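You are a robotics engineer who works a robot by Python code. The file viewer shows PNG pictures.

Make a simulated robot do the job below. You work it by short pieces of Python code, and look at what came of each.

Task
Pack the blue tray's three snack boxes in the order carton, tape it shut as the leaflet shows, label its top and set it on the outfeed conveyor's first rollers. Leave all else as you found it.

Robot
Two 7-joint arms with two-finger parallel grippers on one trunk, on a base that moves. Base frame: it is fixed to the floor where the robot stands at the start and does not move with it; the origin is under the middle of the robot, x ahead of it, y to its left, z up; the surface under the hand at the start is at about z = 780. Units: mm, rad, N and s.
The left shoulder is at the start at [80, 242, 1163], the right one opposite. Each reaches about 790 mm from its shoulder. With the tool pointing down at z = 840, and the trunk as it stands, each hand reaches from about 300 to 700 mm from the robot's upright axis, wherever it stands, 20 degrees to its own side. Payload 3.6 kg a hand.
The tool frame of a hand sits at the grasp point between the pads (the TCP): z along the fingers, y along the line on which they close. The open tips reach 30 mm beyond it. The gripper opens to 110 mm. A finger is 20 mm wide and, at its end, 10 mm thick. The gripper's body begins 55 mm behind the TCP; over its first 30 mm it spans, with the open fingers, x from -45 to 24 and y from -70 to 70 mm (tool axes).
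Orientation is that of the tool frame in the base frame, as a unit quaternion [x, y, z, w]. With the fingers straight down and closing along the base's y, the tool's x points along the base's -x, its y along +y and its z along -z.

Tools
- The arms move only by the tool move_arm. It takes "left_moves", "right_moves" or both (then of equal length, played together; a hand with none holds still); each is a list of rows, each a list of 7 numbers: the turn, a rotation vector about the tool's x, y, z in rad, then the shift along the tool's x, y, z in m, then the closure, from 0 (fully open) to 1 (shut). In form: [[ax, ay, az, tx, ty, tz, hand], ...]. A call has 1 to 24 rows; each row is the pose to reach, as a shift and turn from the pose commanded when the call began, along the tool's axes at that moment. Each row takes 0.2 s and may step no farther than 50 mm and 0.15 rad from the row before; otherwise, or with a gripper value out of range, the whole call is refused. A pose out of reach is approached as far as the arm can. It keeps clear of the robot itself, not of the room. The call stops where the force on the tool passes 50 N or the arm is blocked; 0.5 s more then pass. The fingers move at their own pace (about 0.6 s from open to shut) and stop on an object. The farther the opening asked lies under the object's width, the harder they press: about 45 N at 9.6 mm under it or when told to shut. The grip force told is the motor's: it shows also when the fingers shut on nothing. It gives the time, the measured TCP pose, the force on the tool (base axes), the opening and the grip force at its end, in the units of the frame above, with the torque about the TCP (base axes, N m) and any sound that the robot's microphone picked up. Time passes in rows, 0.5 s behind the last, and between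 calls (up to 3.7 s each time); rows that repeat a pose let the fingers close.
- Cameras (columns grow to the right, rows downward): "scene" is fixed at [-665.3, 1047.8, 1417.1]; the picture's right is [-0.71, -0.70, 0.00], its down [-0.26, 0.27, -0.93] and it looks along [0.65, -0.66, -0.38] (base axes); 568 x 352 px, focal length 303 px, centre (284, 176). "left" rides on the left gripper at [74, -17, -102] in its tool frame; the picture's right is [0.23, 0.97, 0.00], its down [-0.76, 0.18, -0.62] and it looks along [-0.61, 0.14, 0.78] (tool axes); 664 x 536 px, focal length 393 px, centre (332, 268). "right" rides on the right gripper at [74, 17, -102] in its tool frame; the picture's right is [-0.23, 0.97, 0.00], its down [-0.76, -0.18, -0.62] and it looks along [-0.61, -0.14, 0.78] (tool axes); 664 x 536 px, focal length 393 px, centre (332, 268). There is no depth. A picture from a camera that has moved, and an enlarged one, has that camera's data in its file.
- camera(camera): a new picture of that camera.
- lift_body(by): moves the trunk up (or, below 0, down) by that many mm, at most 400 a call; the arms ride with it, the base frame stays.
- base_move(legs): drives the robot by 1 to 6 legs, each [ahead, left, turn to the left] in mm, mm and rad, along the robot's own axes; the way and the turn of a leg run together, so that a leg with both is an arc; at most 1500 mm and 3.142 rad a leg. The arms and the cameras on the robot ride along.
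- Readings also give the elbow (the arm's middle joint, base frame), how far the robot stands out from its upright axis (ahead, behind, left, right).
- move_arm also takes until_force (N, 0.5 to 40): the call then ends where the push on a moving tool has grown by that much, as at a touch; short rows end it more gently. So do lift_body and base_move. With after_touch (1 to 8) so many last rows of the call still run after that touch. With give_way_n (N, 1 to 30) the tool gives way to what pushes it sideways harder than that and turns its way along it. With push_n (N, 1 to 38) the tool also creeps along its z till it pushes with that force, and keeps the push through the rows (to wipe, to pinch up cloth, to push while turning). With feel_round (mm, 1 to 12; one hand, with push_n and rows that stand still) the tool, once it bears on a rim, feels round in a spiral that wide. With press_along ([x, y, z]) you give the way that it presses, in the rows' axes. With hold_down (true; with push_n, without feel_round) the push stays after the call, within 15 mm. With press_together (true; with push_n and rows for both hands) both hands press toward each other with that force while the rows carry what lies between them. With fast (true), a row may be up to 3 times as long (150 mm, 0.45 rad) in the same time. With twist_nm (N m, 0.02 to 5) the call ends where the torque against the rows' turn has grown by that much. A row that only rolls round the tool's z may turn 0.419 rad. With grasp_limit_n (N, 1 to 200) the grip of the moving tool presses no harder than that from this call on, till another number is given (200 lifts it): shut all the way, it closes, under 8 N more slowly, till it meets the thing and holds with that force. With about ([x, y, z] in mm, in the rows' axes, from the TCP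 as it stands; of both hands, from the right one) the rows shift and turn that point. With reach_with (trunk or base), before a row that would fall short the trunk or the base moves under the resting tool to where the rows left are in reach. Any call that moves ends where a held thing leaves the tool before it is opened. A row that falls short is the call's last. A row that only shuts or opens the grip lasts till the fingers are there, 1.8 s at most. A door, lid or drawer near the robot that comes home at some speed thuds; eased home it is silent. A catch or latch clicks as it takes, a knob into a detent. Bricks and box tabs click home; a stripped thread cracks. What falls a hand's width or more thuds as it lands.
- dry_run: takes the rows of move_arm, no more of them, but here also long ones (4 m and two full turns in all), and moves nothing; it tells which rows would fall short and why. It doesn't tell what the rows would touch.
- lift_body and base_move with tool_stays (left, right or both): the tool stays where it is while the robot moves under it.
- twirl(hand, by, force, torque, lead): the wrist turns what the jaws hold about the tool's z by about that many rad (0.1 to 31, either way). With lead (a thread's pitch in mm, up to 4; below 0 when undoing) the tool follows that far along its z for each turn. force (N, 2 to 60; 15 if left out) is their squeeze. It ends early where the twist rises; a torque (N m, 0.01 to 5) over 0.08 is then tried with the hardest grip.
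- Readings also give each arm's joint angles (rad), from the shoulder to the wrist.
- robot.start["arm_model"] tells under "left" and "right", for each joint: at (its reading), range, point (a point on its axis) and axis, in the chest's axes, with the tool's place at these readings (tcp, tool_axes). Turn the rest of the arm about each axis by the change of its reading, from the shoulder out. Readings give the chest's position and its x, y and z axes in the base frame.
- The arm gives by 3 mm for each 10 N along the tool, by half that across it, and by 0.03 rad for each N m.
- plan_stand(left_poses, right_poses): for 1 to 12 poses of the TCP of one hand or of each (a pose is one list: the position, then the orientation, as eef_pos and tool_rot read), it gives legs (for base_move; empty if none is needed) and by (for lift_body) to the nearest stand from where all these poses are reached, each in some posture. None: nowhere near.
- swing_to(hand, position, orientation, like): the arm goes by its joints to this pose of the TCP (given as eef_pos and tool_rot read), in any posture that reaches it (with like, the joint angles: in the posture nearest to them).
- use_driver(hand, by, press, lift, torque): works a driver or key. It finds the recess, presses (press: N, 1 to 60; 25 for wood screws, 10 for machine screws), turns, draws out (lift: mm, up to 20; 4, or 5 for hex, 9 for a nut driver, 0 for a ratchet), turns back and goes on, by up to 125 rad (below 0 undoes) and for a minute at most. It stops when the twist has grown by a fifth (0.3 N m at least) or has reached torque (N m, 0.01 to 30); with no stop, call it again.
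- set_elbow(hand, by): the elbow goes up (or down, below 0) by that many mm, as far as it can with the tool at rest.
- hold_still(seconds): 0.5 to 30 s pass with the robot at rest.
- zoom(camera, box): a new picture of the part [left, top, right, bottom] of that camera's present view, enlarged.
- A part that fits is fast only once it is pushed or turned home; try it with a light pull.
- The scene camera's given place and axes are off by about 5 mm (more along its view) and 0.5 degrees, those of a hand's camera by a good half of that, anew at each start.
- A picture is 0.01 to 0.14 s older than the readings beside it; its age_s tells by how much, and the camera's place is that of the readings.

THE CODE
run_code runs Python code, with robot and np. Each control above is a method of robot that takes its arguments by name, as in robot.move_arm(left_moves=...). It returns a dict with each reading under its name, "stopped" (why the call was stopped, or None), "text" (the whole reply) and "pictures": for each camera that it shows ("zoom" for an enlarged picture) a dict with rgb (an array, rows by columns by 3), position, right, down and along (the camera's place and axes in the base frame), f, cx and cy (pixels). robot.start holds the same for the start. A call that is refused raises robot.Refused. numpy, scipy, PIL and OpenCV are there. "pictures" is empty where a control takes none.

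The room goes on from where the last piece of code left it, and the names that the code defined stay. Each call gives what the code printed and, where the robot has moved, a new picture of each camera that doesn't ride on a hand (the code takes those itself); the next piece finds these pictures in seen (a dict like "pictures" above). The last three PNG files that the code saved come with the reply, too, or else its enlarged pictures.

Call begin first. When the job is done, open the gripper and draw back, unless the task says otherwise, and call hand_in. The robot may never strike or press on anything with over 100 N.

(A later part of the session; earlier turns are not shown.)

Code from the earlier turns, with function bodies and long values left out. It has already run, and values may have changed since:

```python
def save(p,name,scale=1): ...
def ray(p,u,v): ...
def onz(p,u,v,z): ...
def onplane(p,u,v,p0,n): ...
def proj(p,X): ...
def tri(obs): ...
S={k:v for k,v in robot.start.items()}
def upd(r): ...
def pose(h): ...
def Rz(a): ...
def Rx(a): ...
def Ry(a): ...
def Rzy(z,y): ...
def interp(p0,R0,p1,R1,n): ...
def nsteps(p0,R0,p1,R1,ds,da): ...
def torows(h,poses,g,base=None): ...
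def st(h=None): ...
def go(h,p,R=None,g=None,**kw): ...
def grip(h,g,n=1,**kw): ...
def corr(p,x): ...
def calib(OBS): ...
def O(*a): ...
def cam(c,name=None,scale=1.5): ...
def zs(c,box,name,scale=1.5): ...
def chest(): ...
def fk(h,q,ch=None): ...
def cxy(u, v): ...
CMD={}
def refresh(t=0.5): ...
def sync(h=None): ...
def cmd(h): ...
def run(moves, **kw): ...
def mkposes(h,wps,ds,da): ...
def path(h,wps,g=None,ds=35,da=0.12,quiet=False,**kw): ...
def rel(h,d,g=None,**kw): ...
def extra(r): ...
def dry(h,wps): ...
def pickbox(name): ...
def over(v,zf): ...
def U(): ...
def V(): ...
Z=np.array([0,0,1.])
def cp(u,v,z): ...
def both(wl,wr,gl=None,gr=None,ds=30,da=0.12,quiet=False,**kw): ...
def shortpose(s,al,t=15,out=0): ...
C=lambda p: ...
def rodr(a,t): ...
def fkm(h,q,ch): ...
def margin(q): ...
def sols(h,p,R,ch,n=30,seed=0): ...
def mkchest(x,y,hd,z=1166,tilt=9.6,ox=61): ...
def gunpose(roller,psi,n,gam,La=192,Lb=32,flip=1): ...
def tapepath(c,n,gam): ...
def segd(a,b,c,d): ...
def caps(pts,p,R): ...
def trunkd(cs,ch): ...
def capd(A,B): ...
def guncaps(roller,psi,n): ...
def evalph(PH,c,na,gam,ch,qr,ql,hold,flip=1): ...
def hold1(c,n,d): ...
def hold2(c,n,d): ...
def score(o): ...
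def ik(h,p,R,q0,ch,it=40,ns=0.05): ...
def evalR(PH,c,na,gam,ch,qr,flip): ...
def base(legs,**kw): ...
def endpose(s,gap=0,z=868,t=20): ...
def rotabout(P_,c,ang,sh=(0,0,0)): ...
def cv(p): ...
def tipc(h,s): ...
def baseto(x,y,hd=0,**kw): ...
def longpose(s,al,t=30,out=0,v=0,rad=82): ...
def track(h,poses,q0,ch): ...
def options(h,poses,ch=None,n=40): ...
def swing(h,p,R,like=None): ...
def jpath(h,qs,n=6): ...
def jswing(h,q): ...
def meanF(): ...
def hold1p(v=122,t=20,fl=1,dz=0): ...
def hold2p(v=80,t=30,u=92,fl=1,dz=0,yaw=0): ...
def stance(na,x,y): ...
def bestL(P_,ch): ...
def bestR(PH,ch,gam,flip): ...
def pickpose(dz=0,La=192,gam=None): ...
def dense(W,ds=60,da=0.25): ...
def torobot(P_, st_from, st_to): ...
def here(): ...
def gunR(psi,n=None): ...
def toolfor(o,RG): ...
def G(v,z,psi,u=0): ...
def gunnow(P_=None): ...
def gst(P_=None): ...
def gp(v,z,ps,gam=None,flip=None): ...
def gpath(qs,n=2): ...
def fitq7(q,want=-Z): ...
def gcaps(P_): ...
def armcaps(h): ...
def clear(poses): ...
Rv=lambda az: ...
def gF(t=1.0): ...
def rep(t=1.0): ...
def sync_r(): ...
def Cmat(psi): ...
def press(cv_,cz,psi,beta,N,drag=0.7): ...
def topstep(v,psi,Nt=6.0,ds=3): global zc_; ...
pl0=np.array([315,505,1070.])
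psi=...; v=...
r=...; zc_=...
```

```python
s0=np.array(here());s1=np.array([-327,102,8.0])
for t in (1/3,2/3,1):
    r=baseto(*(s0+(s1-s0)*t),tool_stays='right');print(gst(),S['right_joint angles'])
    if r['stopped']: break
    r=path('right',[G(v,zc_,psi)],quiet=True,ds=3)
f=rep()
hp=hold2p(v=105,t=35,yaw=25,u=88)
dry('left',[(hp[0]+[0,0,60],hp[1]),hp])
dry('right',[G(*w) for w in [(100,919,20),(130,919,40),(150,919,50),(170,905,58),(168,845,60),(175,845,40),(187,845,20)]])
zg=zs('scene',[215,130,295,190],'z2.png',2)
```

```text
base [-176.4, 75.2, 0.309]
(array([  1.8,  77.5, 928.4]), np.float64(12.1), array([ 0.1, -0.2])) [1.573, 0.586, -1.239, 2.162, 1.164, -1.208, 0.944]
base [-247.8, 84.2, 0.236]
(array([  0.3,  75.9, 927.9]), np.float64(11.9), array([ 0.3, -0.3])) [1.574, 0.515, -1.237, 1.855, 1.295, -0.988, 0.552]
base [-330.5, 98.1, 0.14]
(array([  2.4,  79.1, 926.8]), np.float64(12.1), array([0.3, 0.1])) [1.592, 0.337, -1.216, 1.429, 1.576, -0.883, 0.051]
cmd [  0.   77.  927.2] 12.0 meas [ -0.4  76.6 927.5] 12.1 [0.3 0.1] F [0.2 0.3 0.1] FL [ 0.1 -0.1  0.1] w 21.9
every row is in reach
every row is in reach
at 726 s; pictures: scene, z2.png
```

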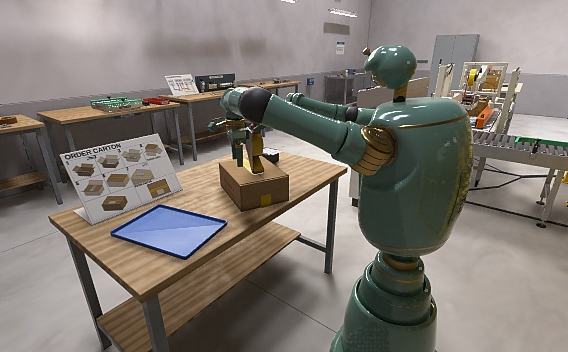

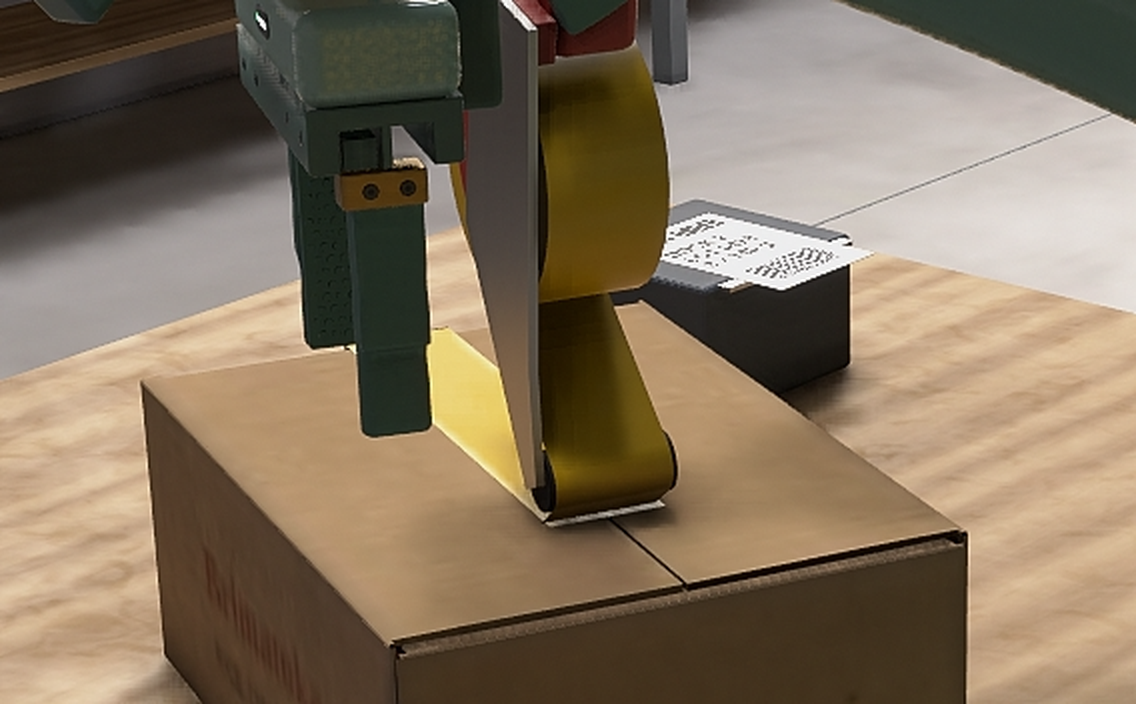

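```python
r=path('left',[(hp[0]+50*U()+70*Z,hp[1]),(hp[0]+15*Z,hp[1])],ds=20,da=0.1,g=0.35)
clear([G(*w) for w in [(77,921,12),(100,919,20),(130,919,40),(150,919,50),(170,905,58),(168,845,60),(175,845,40),(187,845,20)]])
refresh();CMD['left']=pose('left')
r=go('left',hp[0]+3*Z,hp[1],ds=3,until_force=6)
for i in range(14):
    fl,fr=meanF();print(pose('left')[0],fl)
    if fl[2]>19: break
    r=rel('left',[0,0,-1.5],quiet=True)
k8=cam('left','l1.png')
zg=zs('scene',[215,130,315,215],'z2.png',2)
```

```text
> left hand out of reach, approached as far as the arm can: row 9 (row 9: the arm is stretched; short by 8.0 mm and 0.035 rad)
left [ 312.7  393.6 1013.5] z [0.06, -0.55, -0.83] y [1.0, 0.1, 0.01] F [-0.6, -0.5, -0.5] T [0.08, 0.02, 0.0] w 71.7 gf 0.0
arm-arm, gun-left, gun-trunk [(128, 92, 415), (109, 83, 360), (108, 82, 263), (114, 51, 223), (115, 51, 196), (144, 104, 203), (138, 78, 240), (113, 85, 298)]
left [304.6 344.9 942.6] z [0.07, -0.57, -0.82] y [0.99, 0.12, 0.0] F [-0.1, 0.1, 0.2] T [-0.04, -0.01, -0.01] w 71.7 gf 0.1
[304.6 345.2 942.7] [0.  0.1 0.1]
[303.7 347.1 940.8] [-0.   0.  -0.3]
[304.3 347.1 940.2] [1.  0.3 2.3]
[304.1 347.2 940.1] [ 2.2 -0.1  4.8]
[304.1 347.4 939.9] [ 0.6 -0.1  8.4]
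[304.1 347.4 939.9] [ 0.8 -0.5  8.3]
[304.1 347.5 939.8] [ 1.1 -0.3 12.2]
[303.9 346.2 938.7] [ 1.3  0.3 15.9]
[303.9 346.1 938.7] [-1.   1.2 17.7]
[303.9 346.2 938.6] [-1.   1.4 21.4]
at 753 s; pictures: scene, l1.png, z2.png
```

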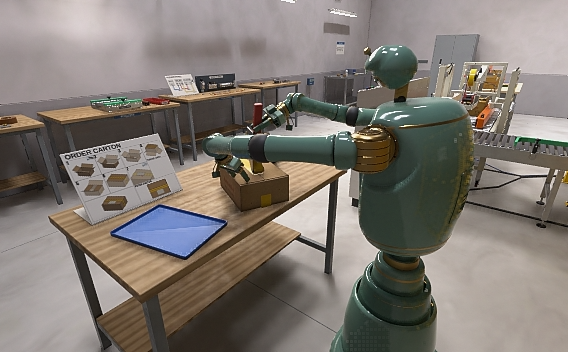

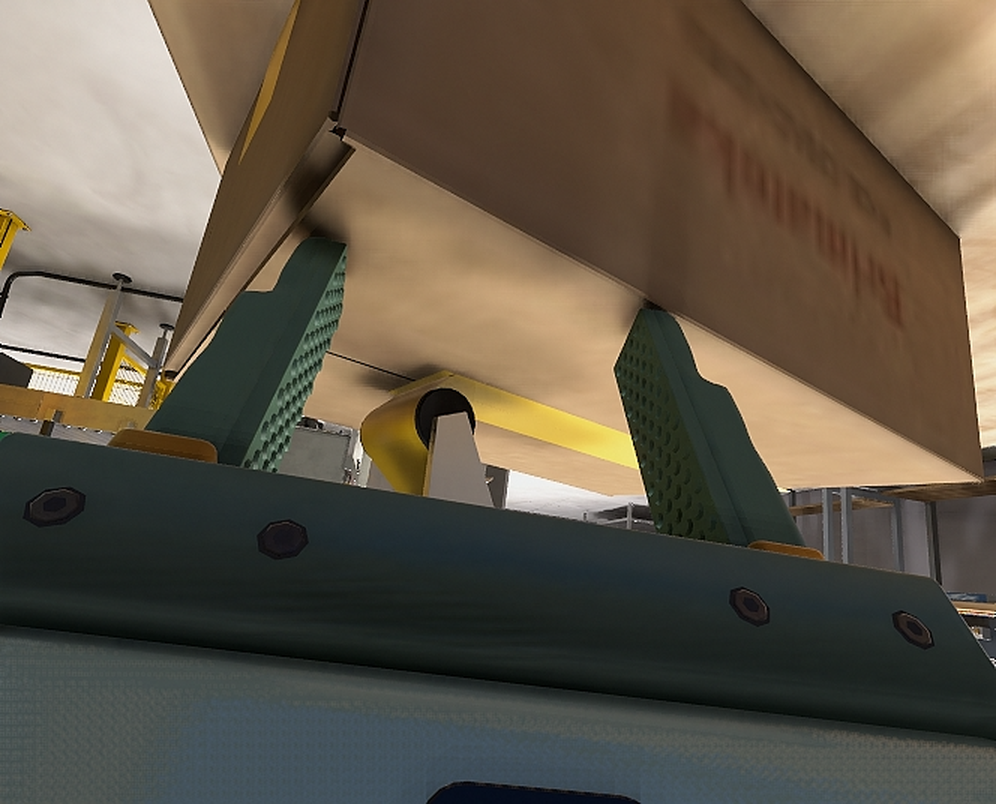

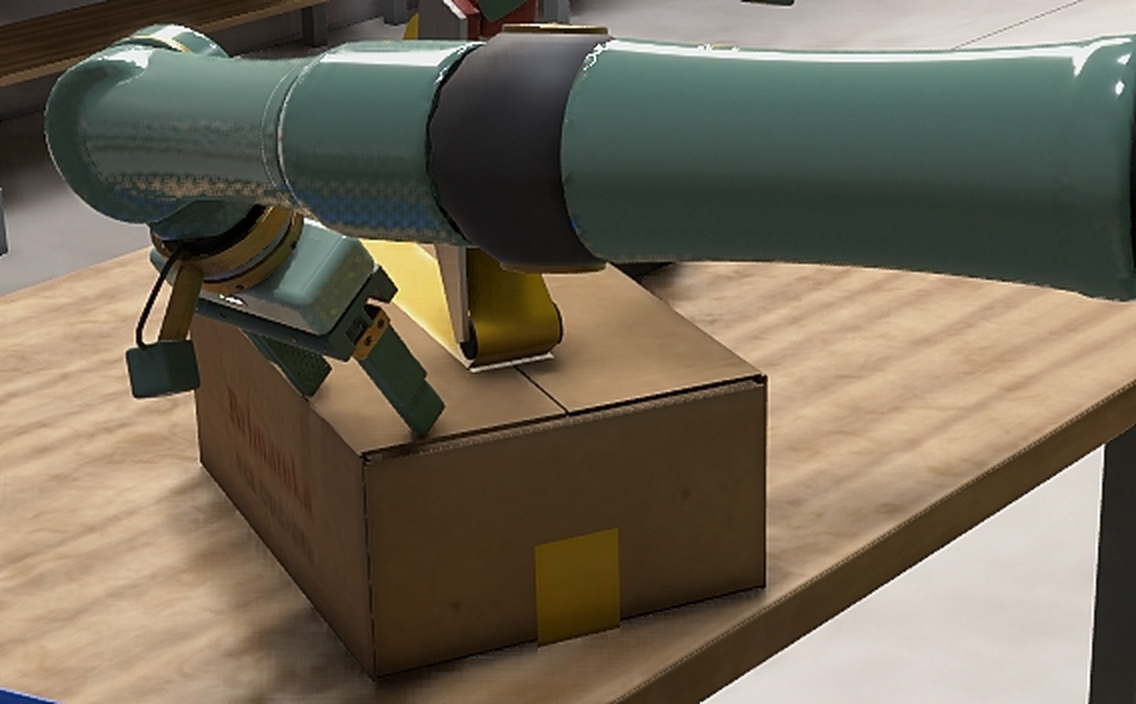

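```python
off=0.0
def step2(v,z,psi,beta,N=6.5,ds=3):
    global off
    b=np.radians(beta);n=np.array([-np.cos(b),np.sin(b)])
    r=path('right',[press(v+off*n[0],z+off*n[1],psi,beta,N)],quiet=True,ds=ds,da=0.02)
    f=rep(0.6);fn=f[1:]@n;ft=f[1:]@np.array([n[1],-n[0]])
    off+=float(np.clip((fn-N)*0.6*(n@Cmat(psi)@n),-2,2))
    if abs(ft)>6 or fn>14: r['bad']=True
    return r,f
r=path('right',[G(77,922,12)],quiet=True,ds=2)
for v,psi in ((77,12),(77,13),(84,17),(92,22),(101,27),(110,32),(119,37),(128,42),(137,47),(145,52),(150,55)):
    r,f=step2(v,921,psi,90)
    if r['bad']: break
print(off,S['right_joint angles'])
k8=cam('left','l1.png')
zg=zs('scene',[225,140,315,215],'z2.png',2)
```

```text
cmd [  0.   78.7 919. ] 12.0 meas [ -0.2  76.6 922.3] 12.8 [-0.2 -0.5] F [ 0.5 -0.7  8.3] FL [ 1.1 -0.2 20.8] w 21.9
cmd [ -0.   78.9 919.3] 13.0 meas [ -0.3  77.2 922.1] 13.5 [-0.4 -0.2] F [-0.1 -0.1  8.4] FL [ 1.7 -0.7 20.5] w 21.9
  > heard: rip
cmd [  0.   86.5 919.4] 17.0 meas [ -0.5  85.2 922.1] 17.4 [-0.2 -0.2] F [ 0.5 -0.5  7.5] FL [ 1.5 -0.6 20.5] w 21.9
cmd [  0.   95.2 919.2] 22.0 meas [ -1.6  93.3 921.2] 22.9 [-0.1 -0.1] F [-0.6 -0.9  7.4] FL [ 1.  -0.2 20.5] w 21.9
cmd [  0.  104.9 918.9] 27.0 meas [ -1.5 101.  921.4] 27.9 [ 0.1 -0.2] F [-0.5 -0.7  7.7] FL [ 1.6 -0.5 20.7] w 21.9
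  > heard: rip
cmd [ -0.  114.5 918.6] 32.0 meas [ -0.8 109.6 920.9] 33.3 [-0.4 -0.2] F [ 0.2 -0.7  8.1] FL [ 1.3 -1.  20.4] w 21.9
cmd [  0.  123.9 918.5] 37.0 meas [ -1.1 120.6 922.2] 38.1 [-0.1 -0.2] F [-0.1 -0.5  7.4] FL [ 1.5 -0.7 20.4] w 21.9
cmd [ -0.  133.2 918. ] 42.0 meas [ -2.7 129.8 921.8] 43.1 [ 0.1 -0. ] F [-0.7 -0.7  6.2] FL [ 1.3 -0.1 20.4] w 21.9
  > heard: rip
cmd [ -0.  142.4 917.1] 47.0 meas [ -2.6 139.1 920.7] 48.4 [-0.1  0. ] F [-0.1 -0.3  6.9] FL [ 1.1 -0.  20.6] w 21.9
cmd [  0.  150.5 916.5] 52.0 meas [ -1.1 146.5 920.2] 53.3 [-0.1 -0.2] F [ 0.1 -0.8  6.2] FL [ 1.2 -0.5 20.5] w 21.9
cmd [  0.  155.4 915.8] 55.0 meas [ -2.  152.3 920.6] 56.5 [-0.1  0. ] F [-0.2  0.2  7.2] FL [ 1.5 -1.1 20.8] w 21.9
2.6334923560708168 [1.346, 0.147, -1.485, 2.091, 0.464, -1.501, 0.66]
at 785 s; pictures: scene, l1.png, z2.png
```

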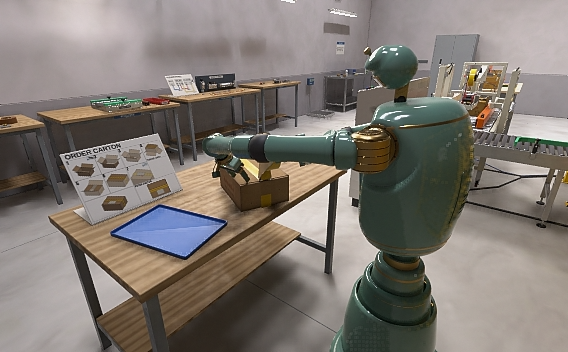

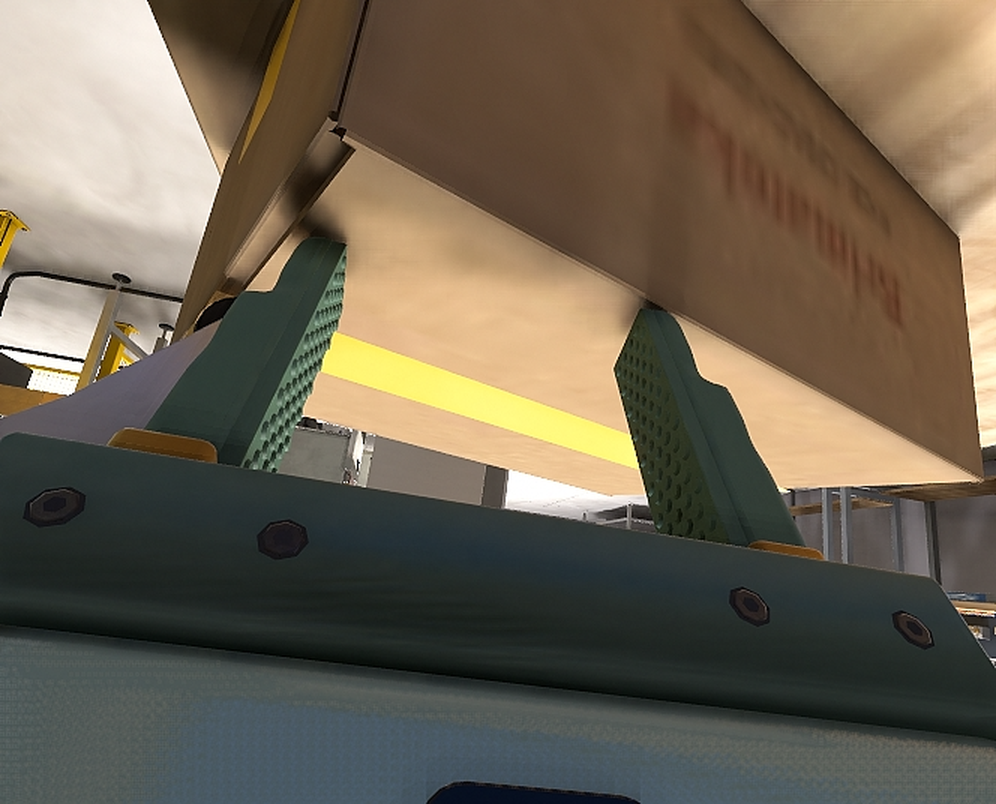

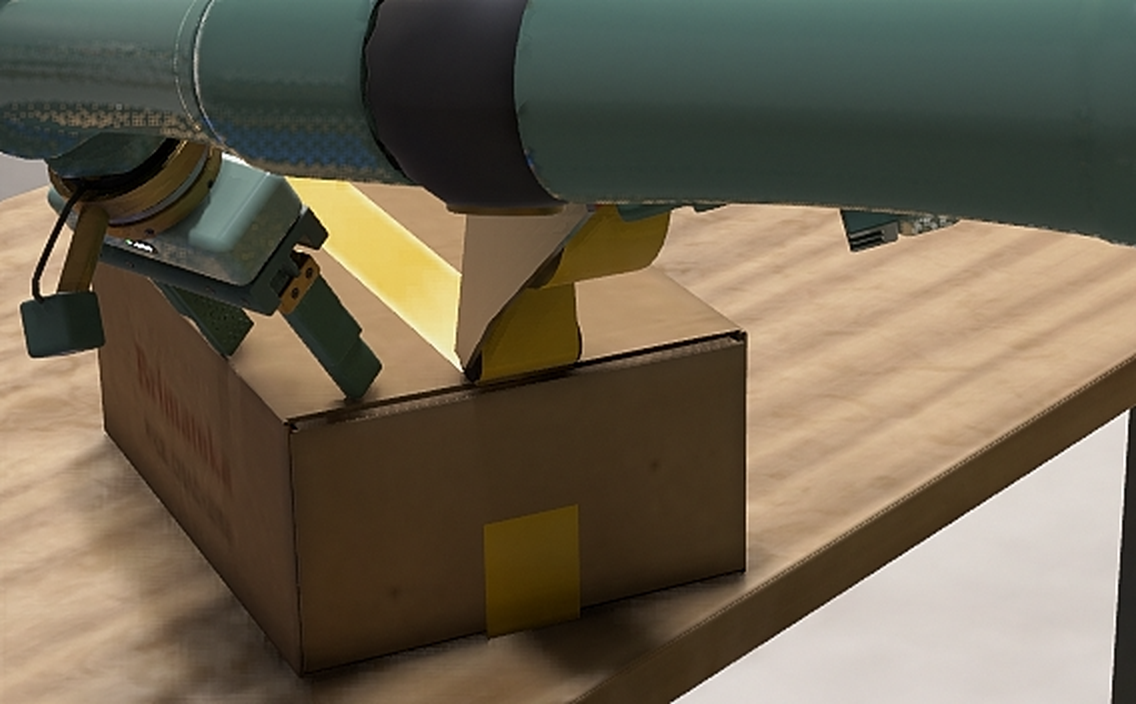

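```python
def Cmat(psi):
    a=np.radians(psi-9);l=np.array([np.cos(a),-np.sin(a)])
    return 0.9*np.outer(l,l)+0.28*np.eye(2)
off=0.0
PTS=[(154,921,90,56),(157.5,920.3,108,57),(161,918.3,125,58),(164,915,133,59),(167,911.5,138,60),(169.3,908,155,60),(170.5,903,178,60),(170.5,897,180,60),(170.5,890,180,60)]
for v,z,be,psi in PTS:
    r,f=step2(v,z,psi,be,N=5.5,ds=2);print('   off',round(off,1))
    if r['bad']: break
k8=cam('left','l1.png')
zg=zs('scene',[235,155,305,215],'z2.png',2)
```

```text
cmd [  0.  157.  916.5] 56.0 meas [ -1.3 154.2 920.3] 57.1 [-0.2 -0.1] F [ 0.  -0.5  6.2] FL [ 1.6  0.2 20.1] w 21.9
   off 0.3
cmd [  0.  159.3 916.8] 57.0 meas [ -2.5 156.9 920.1] 58.3 [ 0.  -0.2] F [0.2 0.7 6.4] FL [ 1.1 -0.9 20. ] w 21.9
   off 0.6
cmd [  0.  161.8 916. ] 58.0 meas [ -1.2 162.  919.1] 58.9 [-0.2 -0.3] F [-0.3  2.7  6.8] FL [ 1.5 -1.7 20.2] w 21.9
   off 0.9
cmd [  0.  164.5 913.4] 59.0 meas [ -1.6 165.8 916.4] 59.6 [-0.2 -0.2] F [0.5 3.  6. ] FL [ 1.2 -1.  19.9] w 21.9
   off 1.0
cmd [  0.  167.3 910.3] 60.0 meas [ -0.6 165.6 914.7] 61.0 [-0.3 -0. ] F [0.2 4.7 8.3] FL [ 1.5 -2.3 19.8] w 21.9
   off 1.7
cmd [  0.  169.1 908.3] 60.0 meas [ -1.3 166.3 914.7] 61.4 [-0.3 -0.2] F [0.2 3.  8.2] FL [ 1.5 -1.8 20. ] w 21.9
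   off 1.8
at 797 s; pictures: scene, l1.png, z2.png
```

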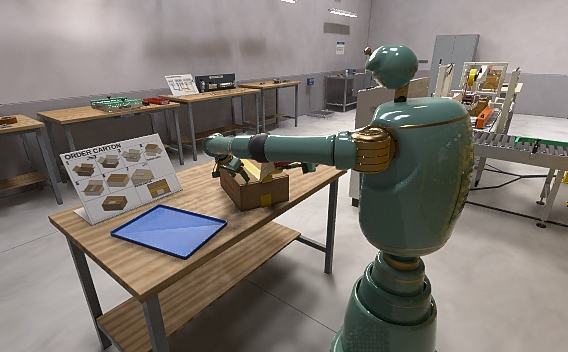

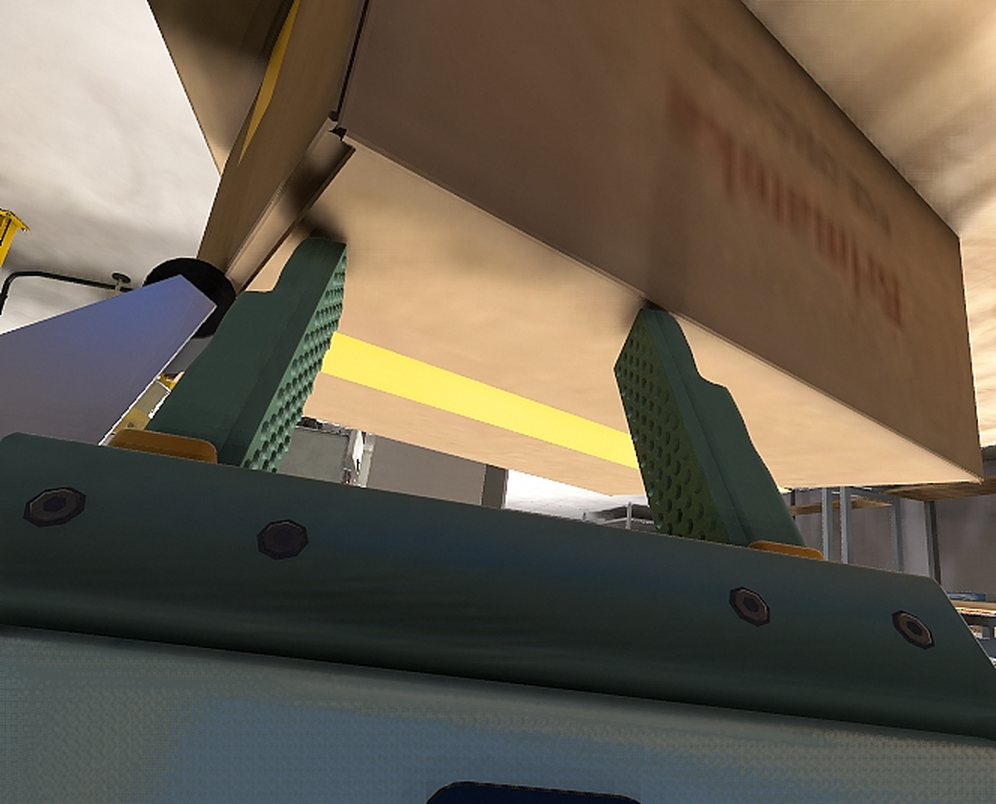

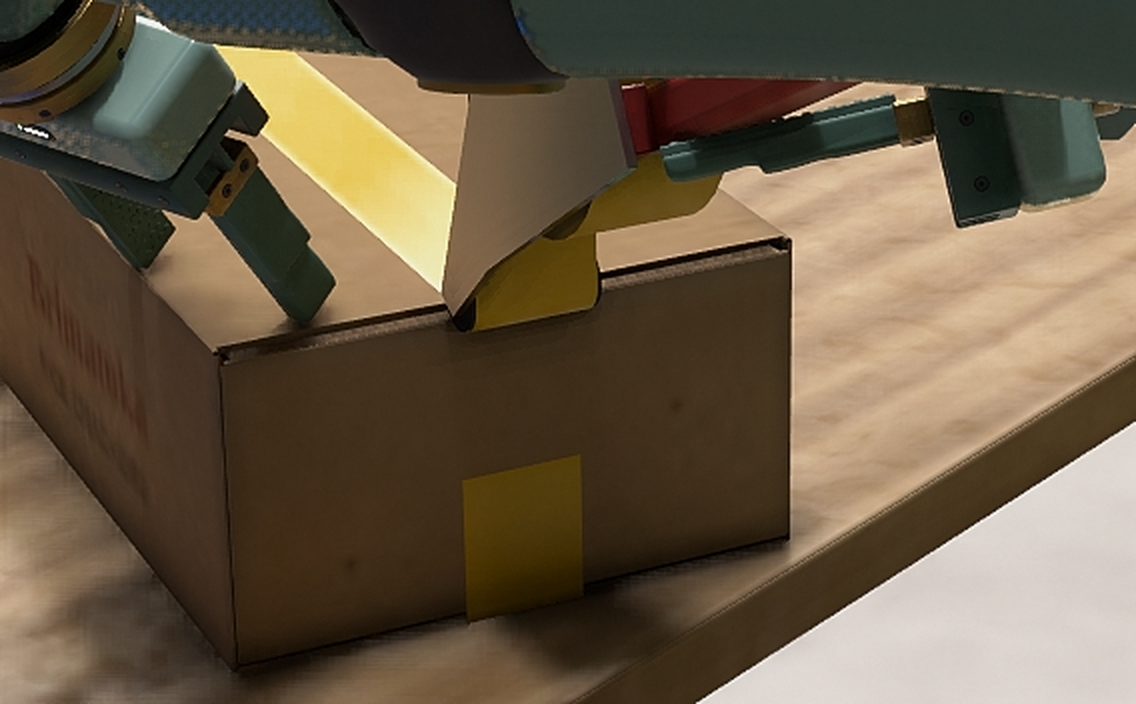

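```python
off=0.5
PTS=[(168.9,913.3,125,60),(171.8,910.4,145,60),(173.6,906.6,165,60),(174,902,180,60),(174,896,180,60),(174,889,180,60)]
for v,z,be,psi in PTS:
    r,f=step2(v,z,psi,be,N=5.5,ds=2);print('   off',round(off,1))
    if r['bad']: break
k8=zs('left',[0,0,300,242],'l1.png')
zg=zs('scene',[235,155,305,215],'z2.png',2)
```

```text
cmd [ -0.  169.7 910.8] 60.0 meas [ -0.9 172.5 907.8] 59.2 [-0.1  0.1] F [0.3 3.2 2. ] FL [ 0.8 -0.1 20.5] w 21.9
   off 0.1
cmd [  0.  170.9 909.2] 60.0 meas [ -0.7 172.6 906.9] 59.3 [-0.2  0. ] F [-0.2  2.4  0.2] FL [ 1.   0.2 21. ] w 21.9
   off -0.5
cmd [ -0.  170.8 907. ] 60.0 meas [ -1.  172.  905.5] 59.4 [-0.2  0. ] F [-0.2  2.7  0.6] FL [ 0.8 -0.  20.6] w 21.9
   off -1.2
cmd [  0.  169.6 903.8] 60.0 meas [ -1.6 172.8 900.7] 59.0 [-0.  0.] F [-0.2  3.3  0.7] FL [ 1.  -0.2 20.4] w 21.9
   off -2.1
cmd [ -0.  168.7 897.8] 60.0 meas [ -0.9 172.1 894.9] 58.8 [-0.3 -0.2] F [0.3 3.5 0.7] FL [ 0.6 -0.4 20.6] w 21.9
   off -2.8
  > heard: rip
cmd [  0.  168.  890.8] 60.0 meas [ -0.5 172.8 887.4] 58.6 [-0.3 -0.1] F [0.3 4.8 0.6] FL [ 0.9 -0.7 20.5] w 21.9
   off -3.1
at 809 s; pictures: scene, l1.png, z2.png
```

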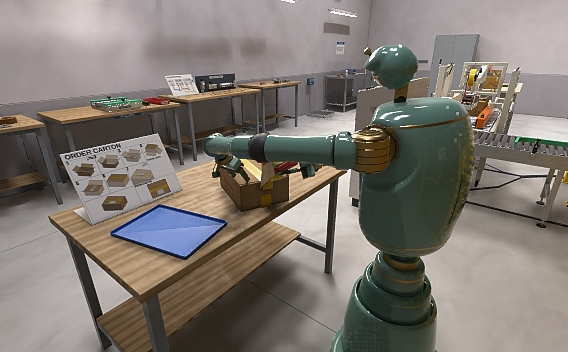

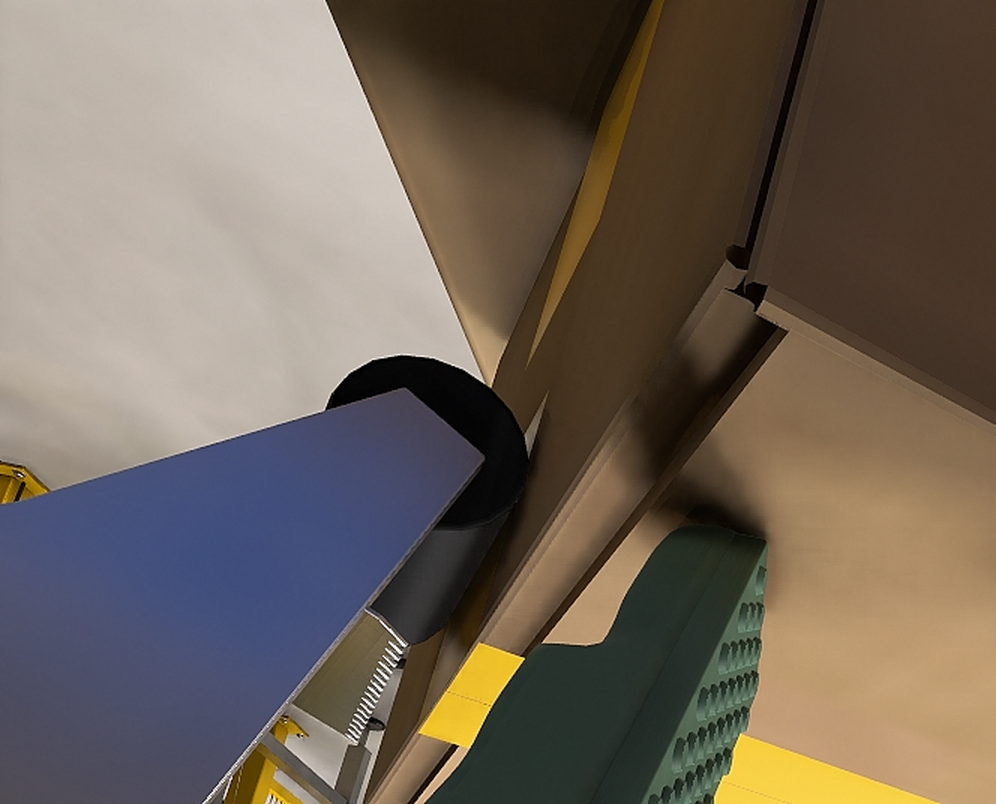

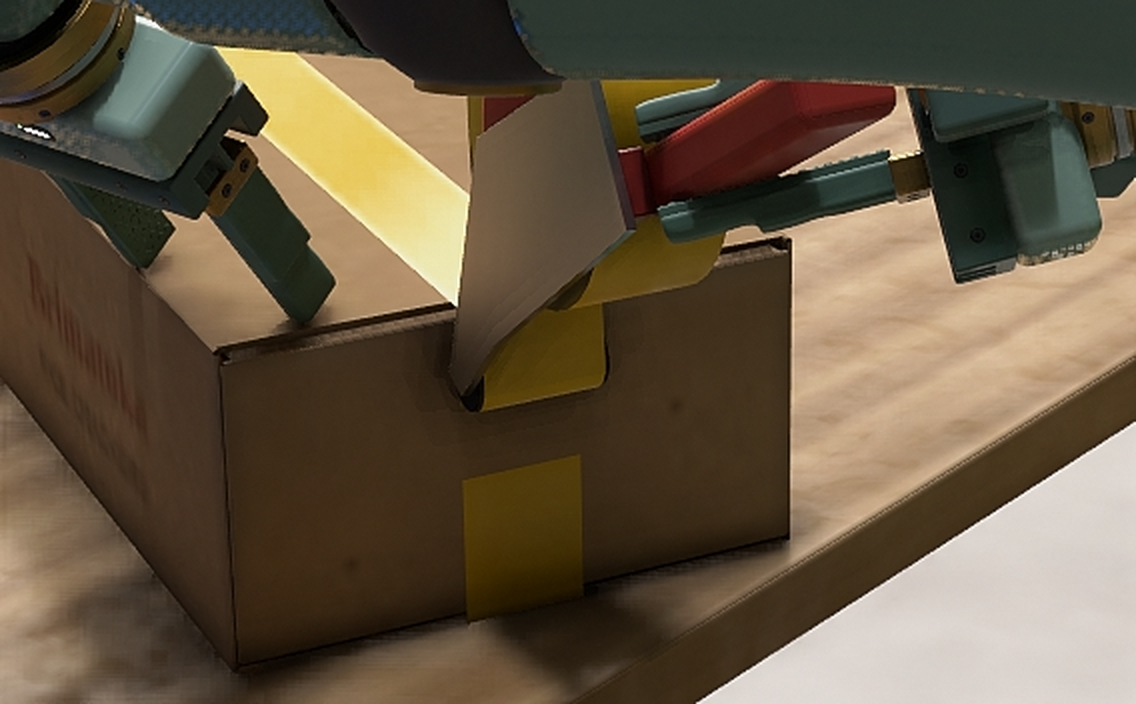

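```python
for z in (884,877,870,863,857,853):
    r,f=step2(174,z,60,180,N=6.5,ds=2);print('   off',round(off,1))
    if r['bad']: break
k8=zs('left',[0,0,300,242],'l1.png')
zg=zs('scene',[235,155,305,215],'z2.png',2)
dry('right',[G(*w) for w in [(170,853,50),(172,853,40),(178,853,30),(183,853,20)]]);
clear([G(*w) for w in [(170,853,50),(172,853,40),(178,853,30),(183,853,20)]])
```

```text
cmd [ -0.  167.1 886.3] 60.0 meas [ -0.9 171.7 881.4] 58.4 [-0.2 -0.1] F [0.1 5.1 0.8] FL [ 0.5 -1.5 20.6] w 21.9
   off -3.7
cmd [  0.  166.5 879.3] 60.0 meas [  0.  172.3 874.7] 58.4 [-0.2 -0.2] F [0.1 5.6 0.8] FL [ 1.  -0.9 20.1] w 21.9
   off -4.0
  > heard: rip
cmd [ -0.  166.2 872.3] 60.0 meas [ -0.6 173.6 868.1] 58.4 [-0.2 -0.2] F [-0.   5.7  1. ] FL [ 0.9 -1.1 20.4] w 21.9
   off -4.3
cmd [  0.  165.8 865.3] 60.0 meas [  0.2 172.6 858.3] 58.2 [-0.4 -0.1] F [0.  6.3 0.9] FL [ 1.  -1.2 20.2] w 21.9
   off -4.4
cmd [  0.  165.8 859.3] 60.0 meas [ -0.6 172.7 854.9] 58.2 [-0.4 -0.1] F [0.3 6.3 0.9] FL [ 1.1 -1.3 20.6] w 21.9
   off -4.5
cmd [ -0.  165.7 855.3] 60.0 meas [  0.2 173.9 850.2] 58.3 [-0.5 -0. ] F [0.7 6.2 0.8] FL [ 0.6 -1.2 20.2] w 21.9
   off -4.6
every row is in reach
arm-arm, gun-left, gun-trunk [(104, 51, 222), (87, 49, 245), (75, 49, 272), (66, 44, 304)]
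at 822 s; pictures: scene, l1.png, z2.png
```

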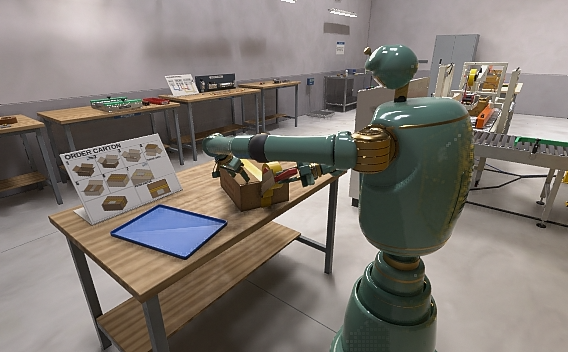

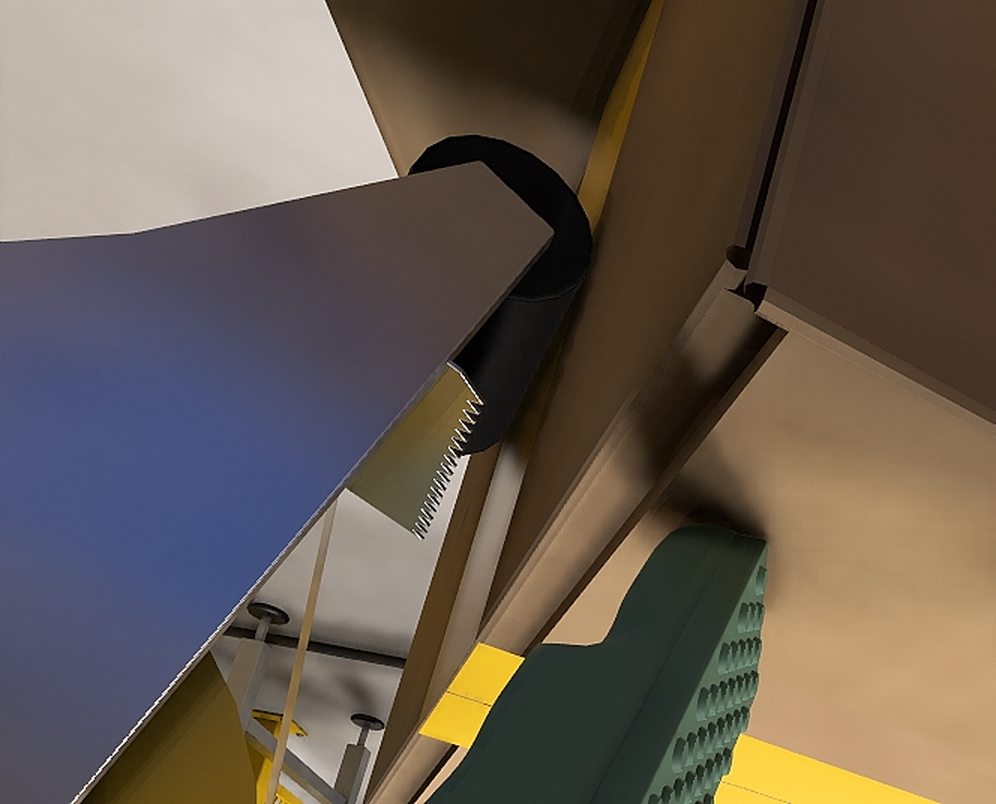

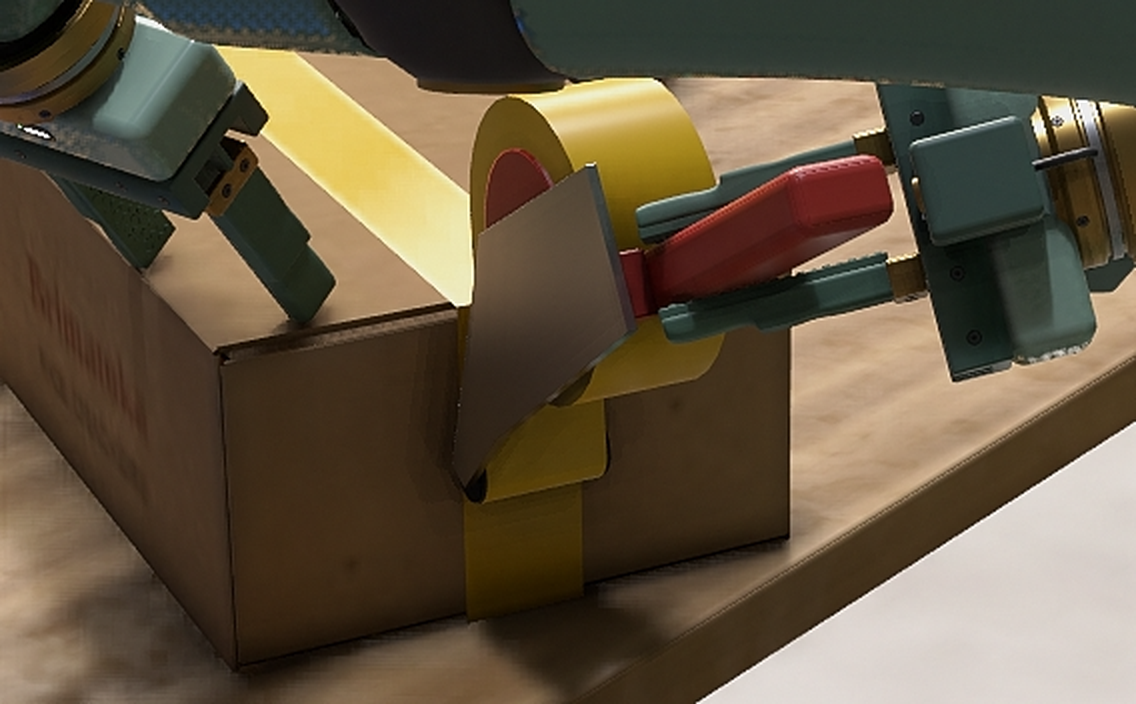

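```python
wp=cp(0,159.5,0)
for u,v_ in [(547,393),(480,643),(420,733),(601,215),(528,365),(576,303)]:
    print((u,v_),'on u=24:',cv(onplane(k8,u/1.5,v_/1.5,cp(24,0,0),U())),'on u=-24',cv(onplane(k8,u/1.5,v_/1.5,cp(-24,0,0),U())))
k9=zs('left',[110,70,210,230],'l1.png',1.5)
zg=zs('scene',[258,178,278,203],'z2.png',2)
```

```text
(547, 393) on u=24: [ 24.  160.6 869.5] on u=-24 [-24.  156.4 841. ]
(480, 643) on u=24: [ 24.  159.6 908.5] on u=-24 [-24.  155.2 890.3]
(420, 733) on u=24: [ 24.  163.2 922.9] on u=-24 [-24.  159.7 908.5]
(601, 215) on u=24: [ 24.  160.5 838.3] on u=-24 [-24.  156.3 801.5]
(528, 365) on u=24: [ 24.  163.9 866.7] on u=-24 [-24.  160.5 837.5]
(576, 303) on u=24: [ 24.  160.3 854. ] on u=-24 [-24.  156.1 821.3]
at 825 s; pictures: l1.png, z2.png
```

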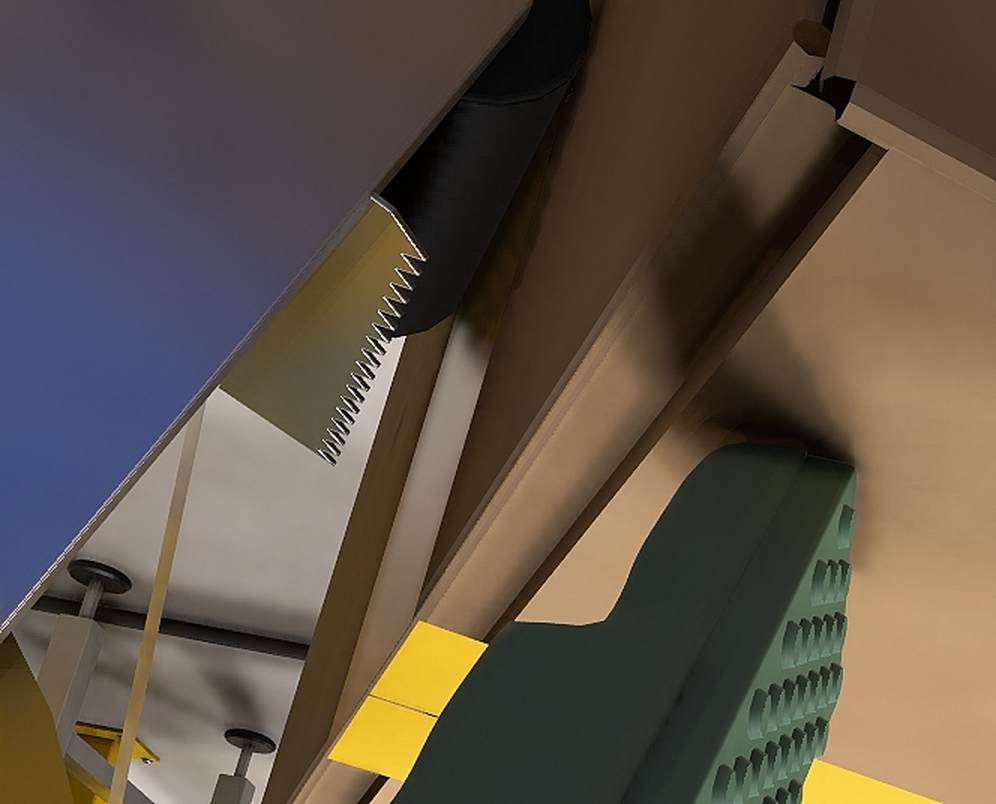

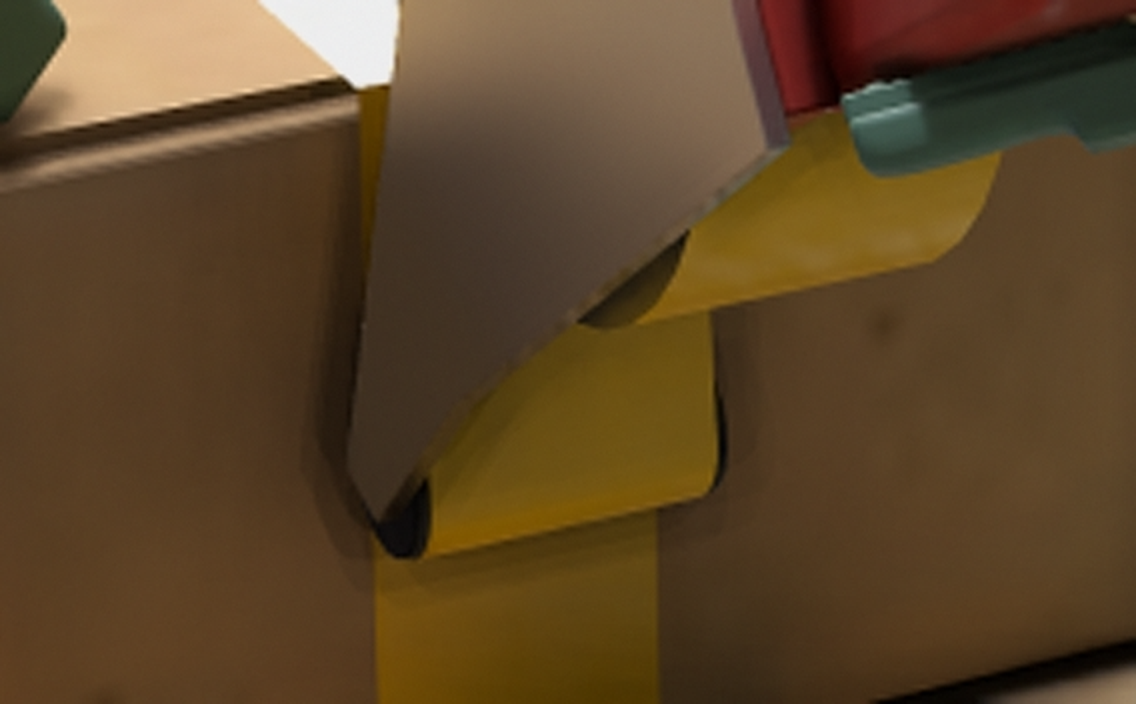

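```python
for z in (865,880,892,901,890,875,862,854):
    r,f=step2(174,z,60,180,N=6.5,ds=3)
    if r['bad']: break
if not r['bad']:
    for psi in (55,50,46,43):
        r,f=step2(174,854,psi,180,N=5.5,ds=2)
        if r['bad']: break
k9=zs('left',[60,20,260,230],'l1.png',1.5)
zg=zs('scene',[235,155,305,215],'z2.png',2)
```

```text
cmd [ -0.  165.6 867.3] 60.0 meas [ -1.6 172.6 862.2] 58.3 [-0.4  0.1] F [-0.1  4.9 -0.2] FL [ 0.5 -0.6 20.8] w 21.9
  > heard: rip
cmd [  0.  165.  882.3] 60.0 meas [  0.4 173.1 874.8] 57.8 [-0.3  0. ] F [-0.5  6.2 -0.5] FL [ 0.5 -1.2 20.5] w 21.9
cmd [  0.  164.9 894.3] 60.0 meas [ -0.5 171.2 888.5] 57.9 [-0.4  0.1] F [-0.2  6.  -0.5] FL [ 0.6 -1.3 20.5] w 21.9
  > heard: rip
cmd [  0.  164.7 903.3] 60.0 meas [ -0.5 171.9 896.5] 58.1 [-0.4  0.1] F [-0.1  5.  -0.4] FL [ 0.7 -0.6 20.5] w 21.9
  > heard: rip
cmd [  0.  164.1 892.3] 60.0 meas [  0.1 171.7 887.1] 58.0 [-0.5 -0. ] F [-0.1  7.3  1.2] FL [ 0.8 -2.2 20.2] w 21.9
cmd [  0.  164.4 877.3] 60.0 meas [ -0.5 173.4 870. ] 58.0 [-0.4 -0.1] F [0.2 7.1 1. ] FL [ 0.3 -1.9 20. ] w 21.9
  > heard: rip
cmd [ -0.  164.6 864.3] 60.0 meas [  0.1 172.  859.4] 58.1 [-0.3 -0.2] F [0.1 6.2 0.7] FL [ 1.  -1.6 20.4] w 21.9
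cmd [ -0.  164.5 856.3] 60.0 meas [ -0.6 170.8 851.3] 58.1 [-0.4 -0.1] F [0.  6.7 0.9] FL [ 0.7 -2.  20.6] w 21.9
cmd [  0.  164.8 856. ] 55.0 meas [ -0.3 170.7 851. ] 53.2 [-0.2 -0.2] F [0.1 5.  0.3] FL [ 0.3 -1.8 20.7] w 21.9
cmd [  0.  164.1 856. ] 50.0 meas [ -1.2 170.7 851.5] 48.2 [-0.2 -0.4] F [-0.1  5.8  0.3] FL [ 0.7 -1.  20.3] w 21.9
cmd [  0.  163.9 856. ] 46.0 meas [ -1.1 171.  853.2] 44.3 [-0.3  0. ] F [ 0.3  3.9 -0.1] FL [ 0.2 -0.4 20.5] w 21.9
  > heard: snap
cmd [  0.  162.8 855.9] 43.0 meas [ -1.1 171.2 850.8] 41.0 [-0.3 -0.2] F [-0.4  6.6 -0. ] FL [ 0.5 -1.5 20.2] w 21.9
at 854 s; pictures: scene, l1.png, z2.png
```

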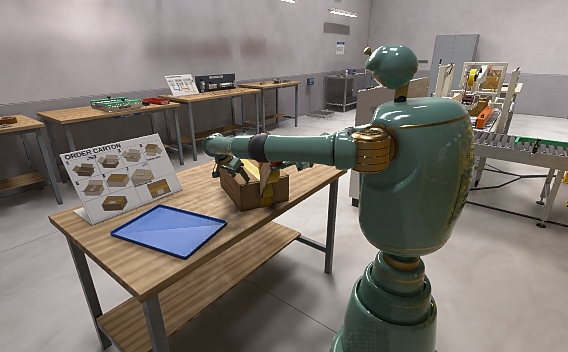

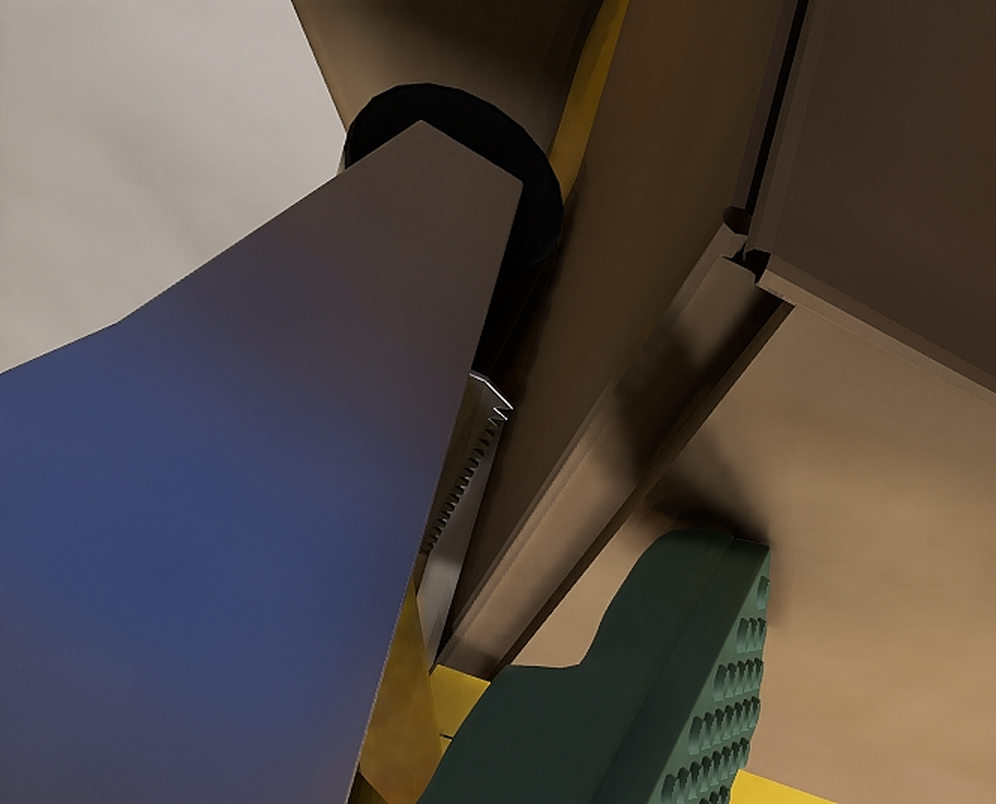

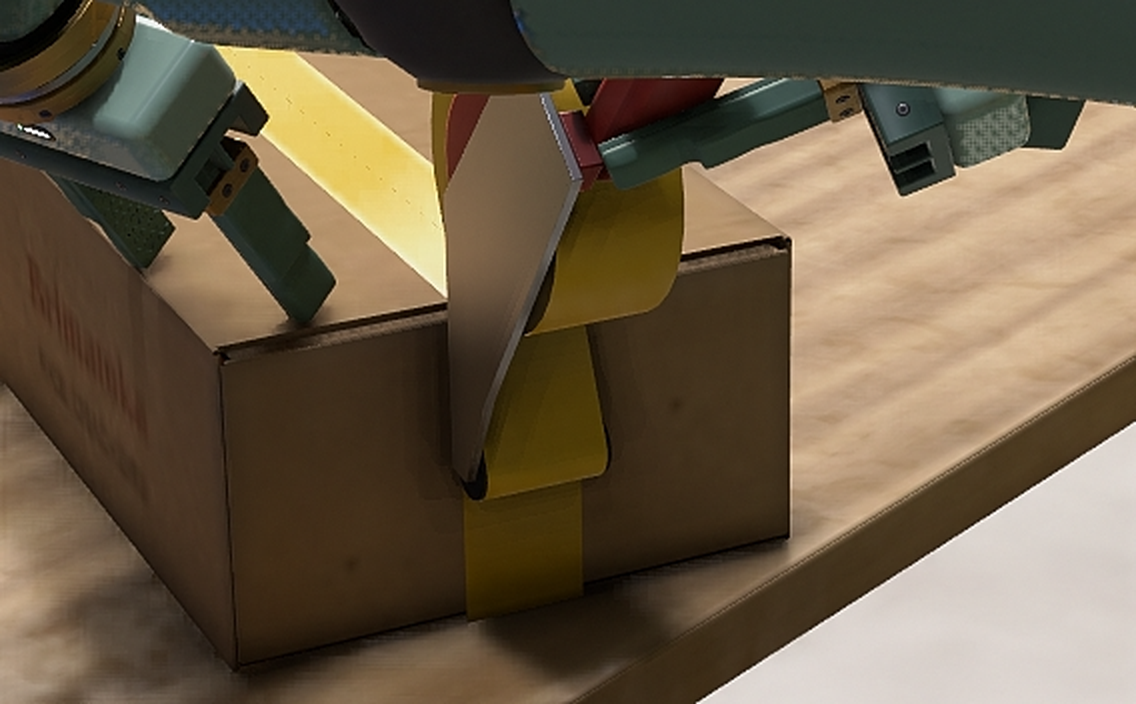

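```python
r=path('right',[G(176,856,42),G(192,858,42)],ds=6,da=0.03,quiet=True);f=rep()
k9=zs('left',[0,0,300,242],'l1.png')
r=path('right',[G(205,900,35),G(205,975,30)],ds=15,da=0.05,quiet=True);f=rep()
zg=zs('scene',[235,155,305,215],'z2.png',2)
```

```text
cmd [  0. 192. 858.] 42.0 meas [  0.2 191.6 857.2] 42.0 [-0.3 -0.2] F [-0.1  0.1 -0. ] FL [ 0.5  0.3 21.3] w 21.9
cmd [ -0. 205. 975.] 30.0 meas [ -1.  205.7 973.7] 30.0 [ 0.  -0.2] F [-0.1 -0.   0.2] FL [ 0.7  0.9 20.9] w 21.9
at 863 s; pictures: scene, l1.png, z2.png
```

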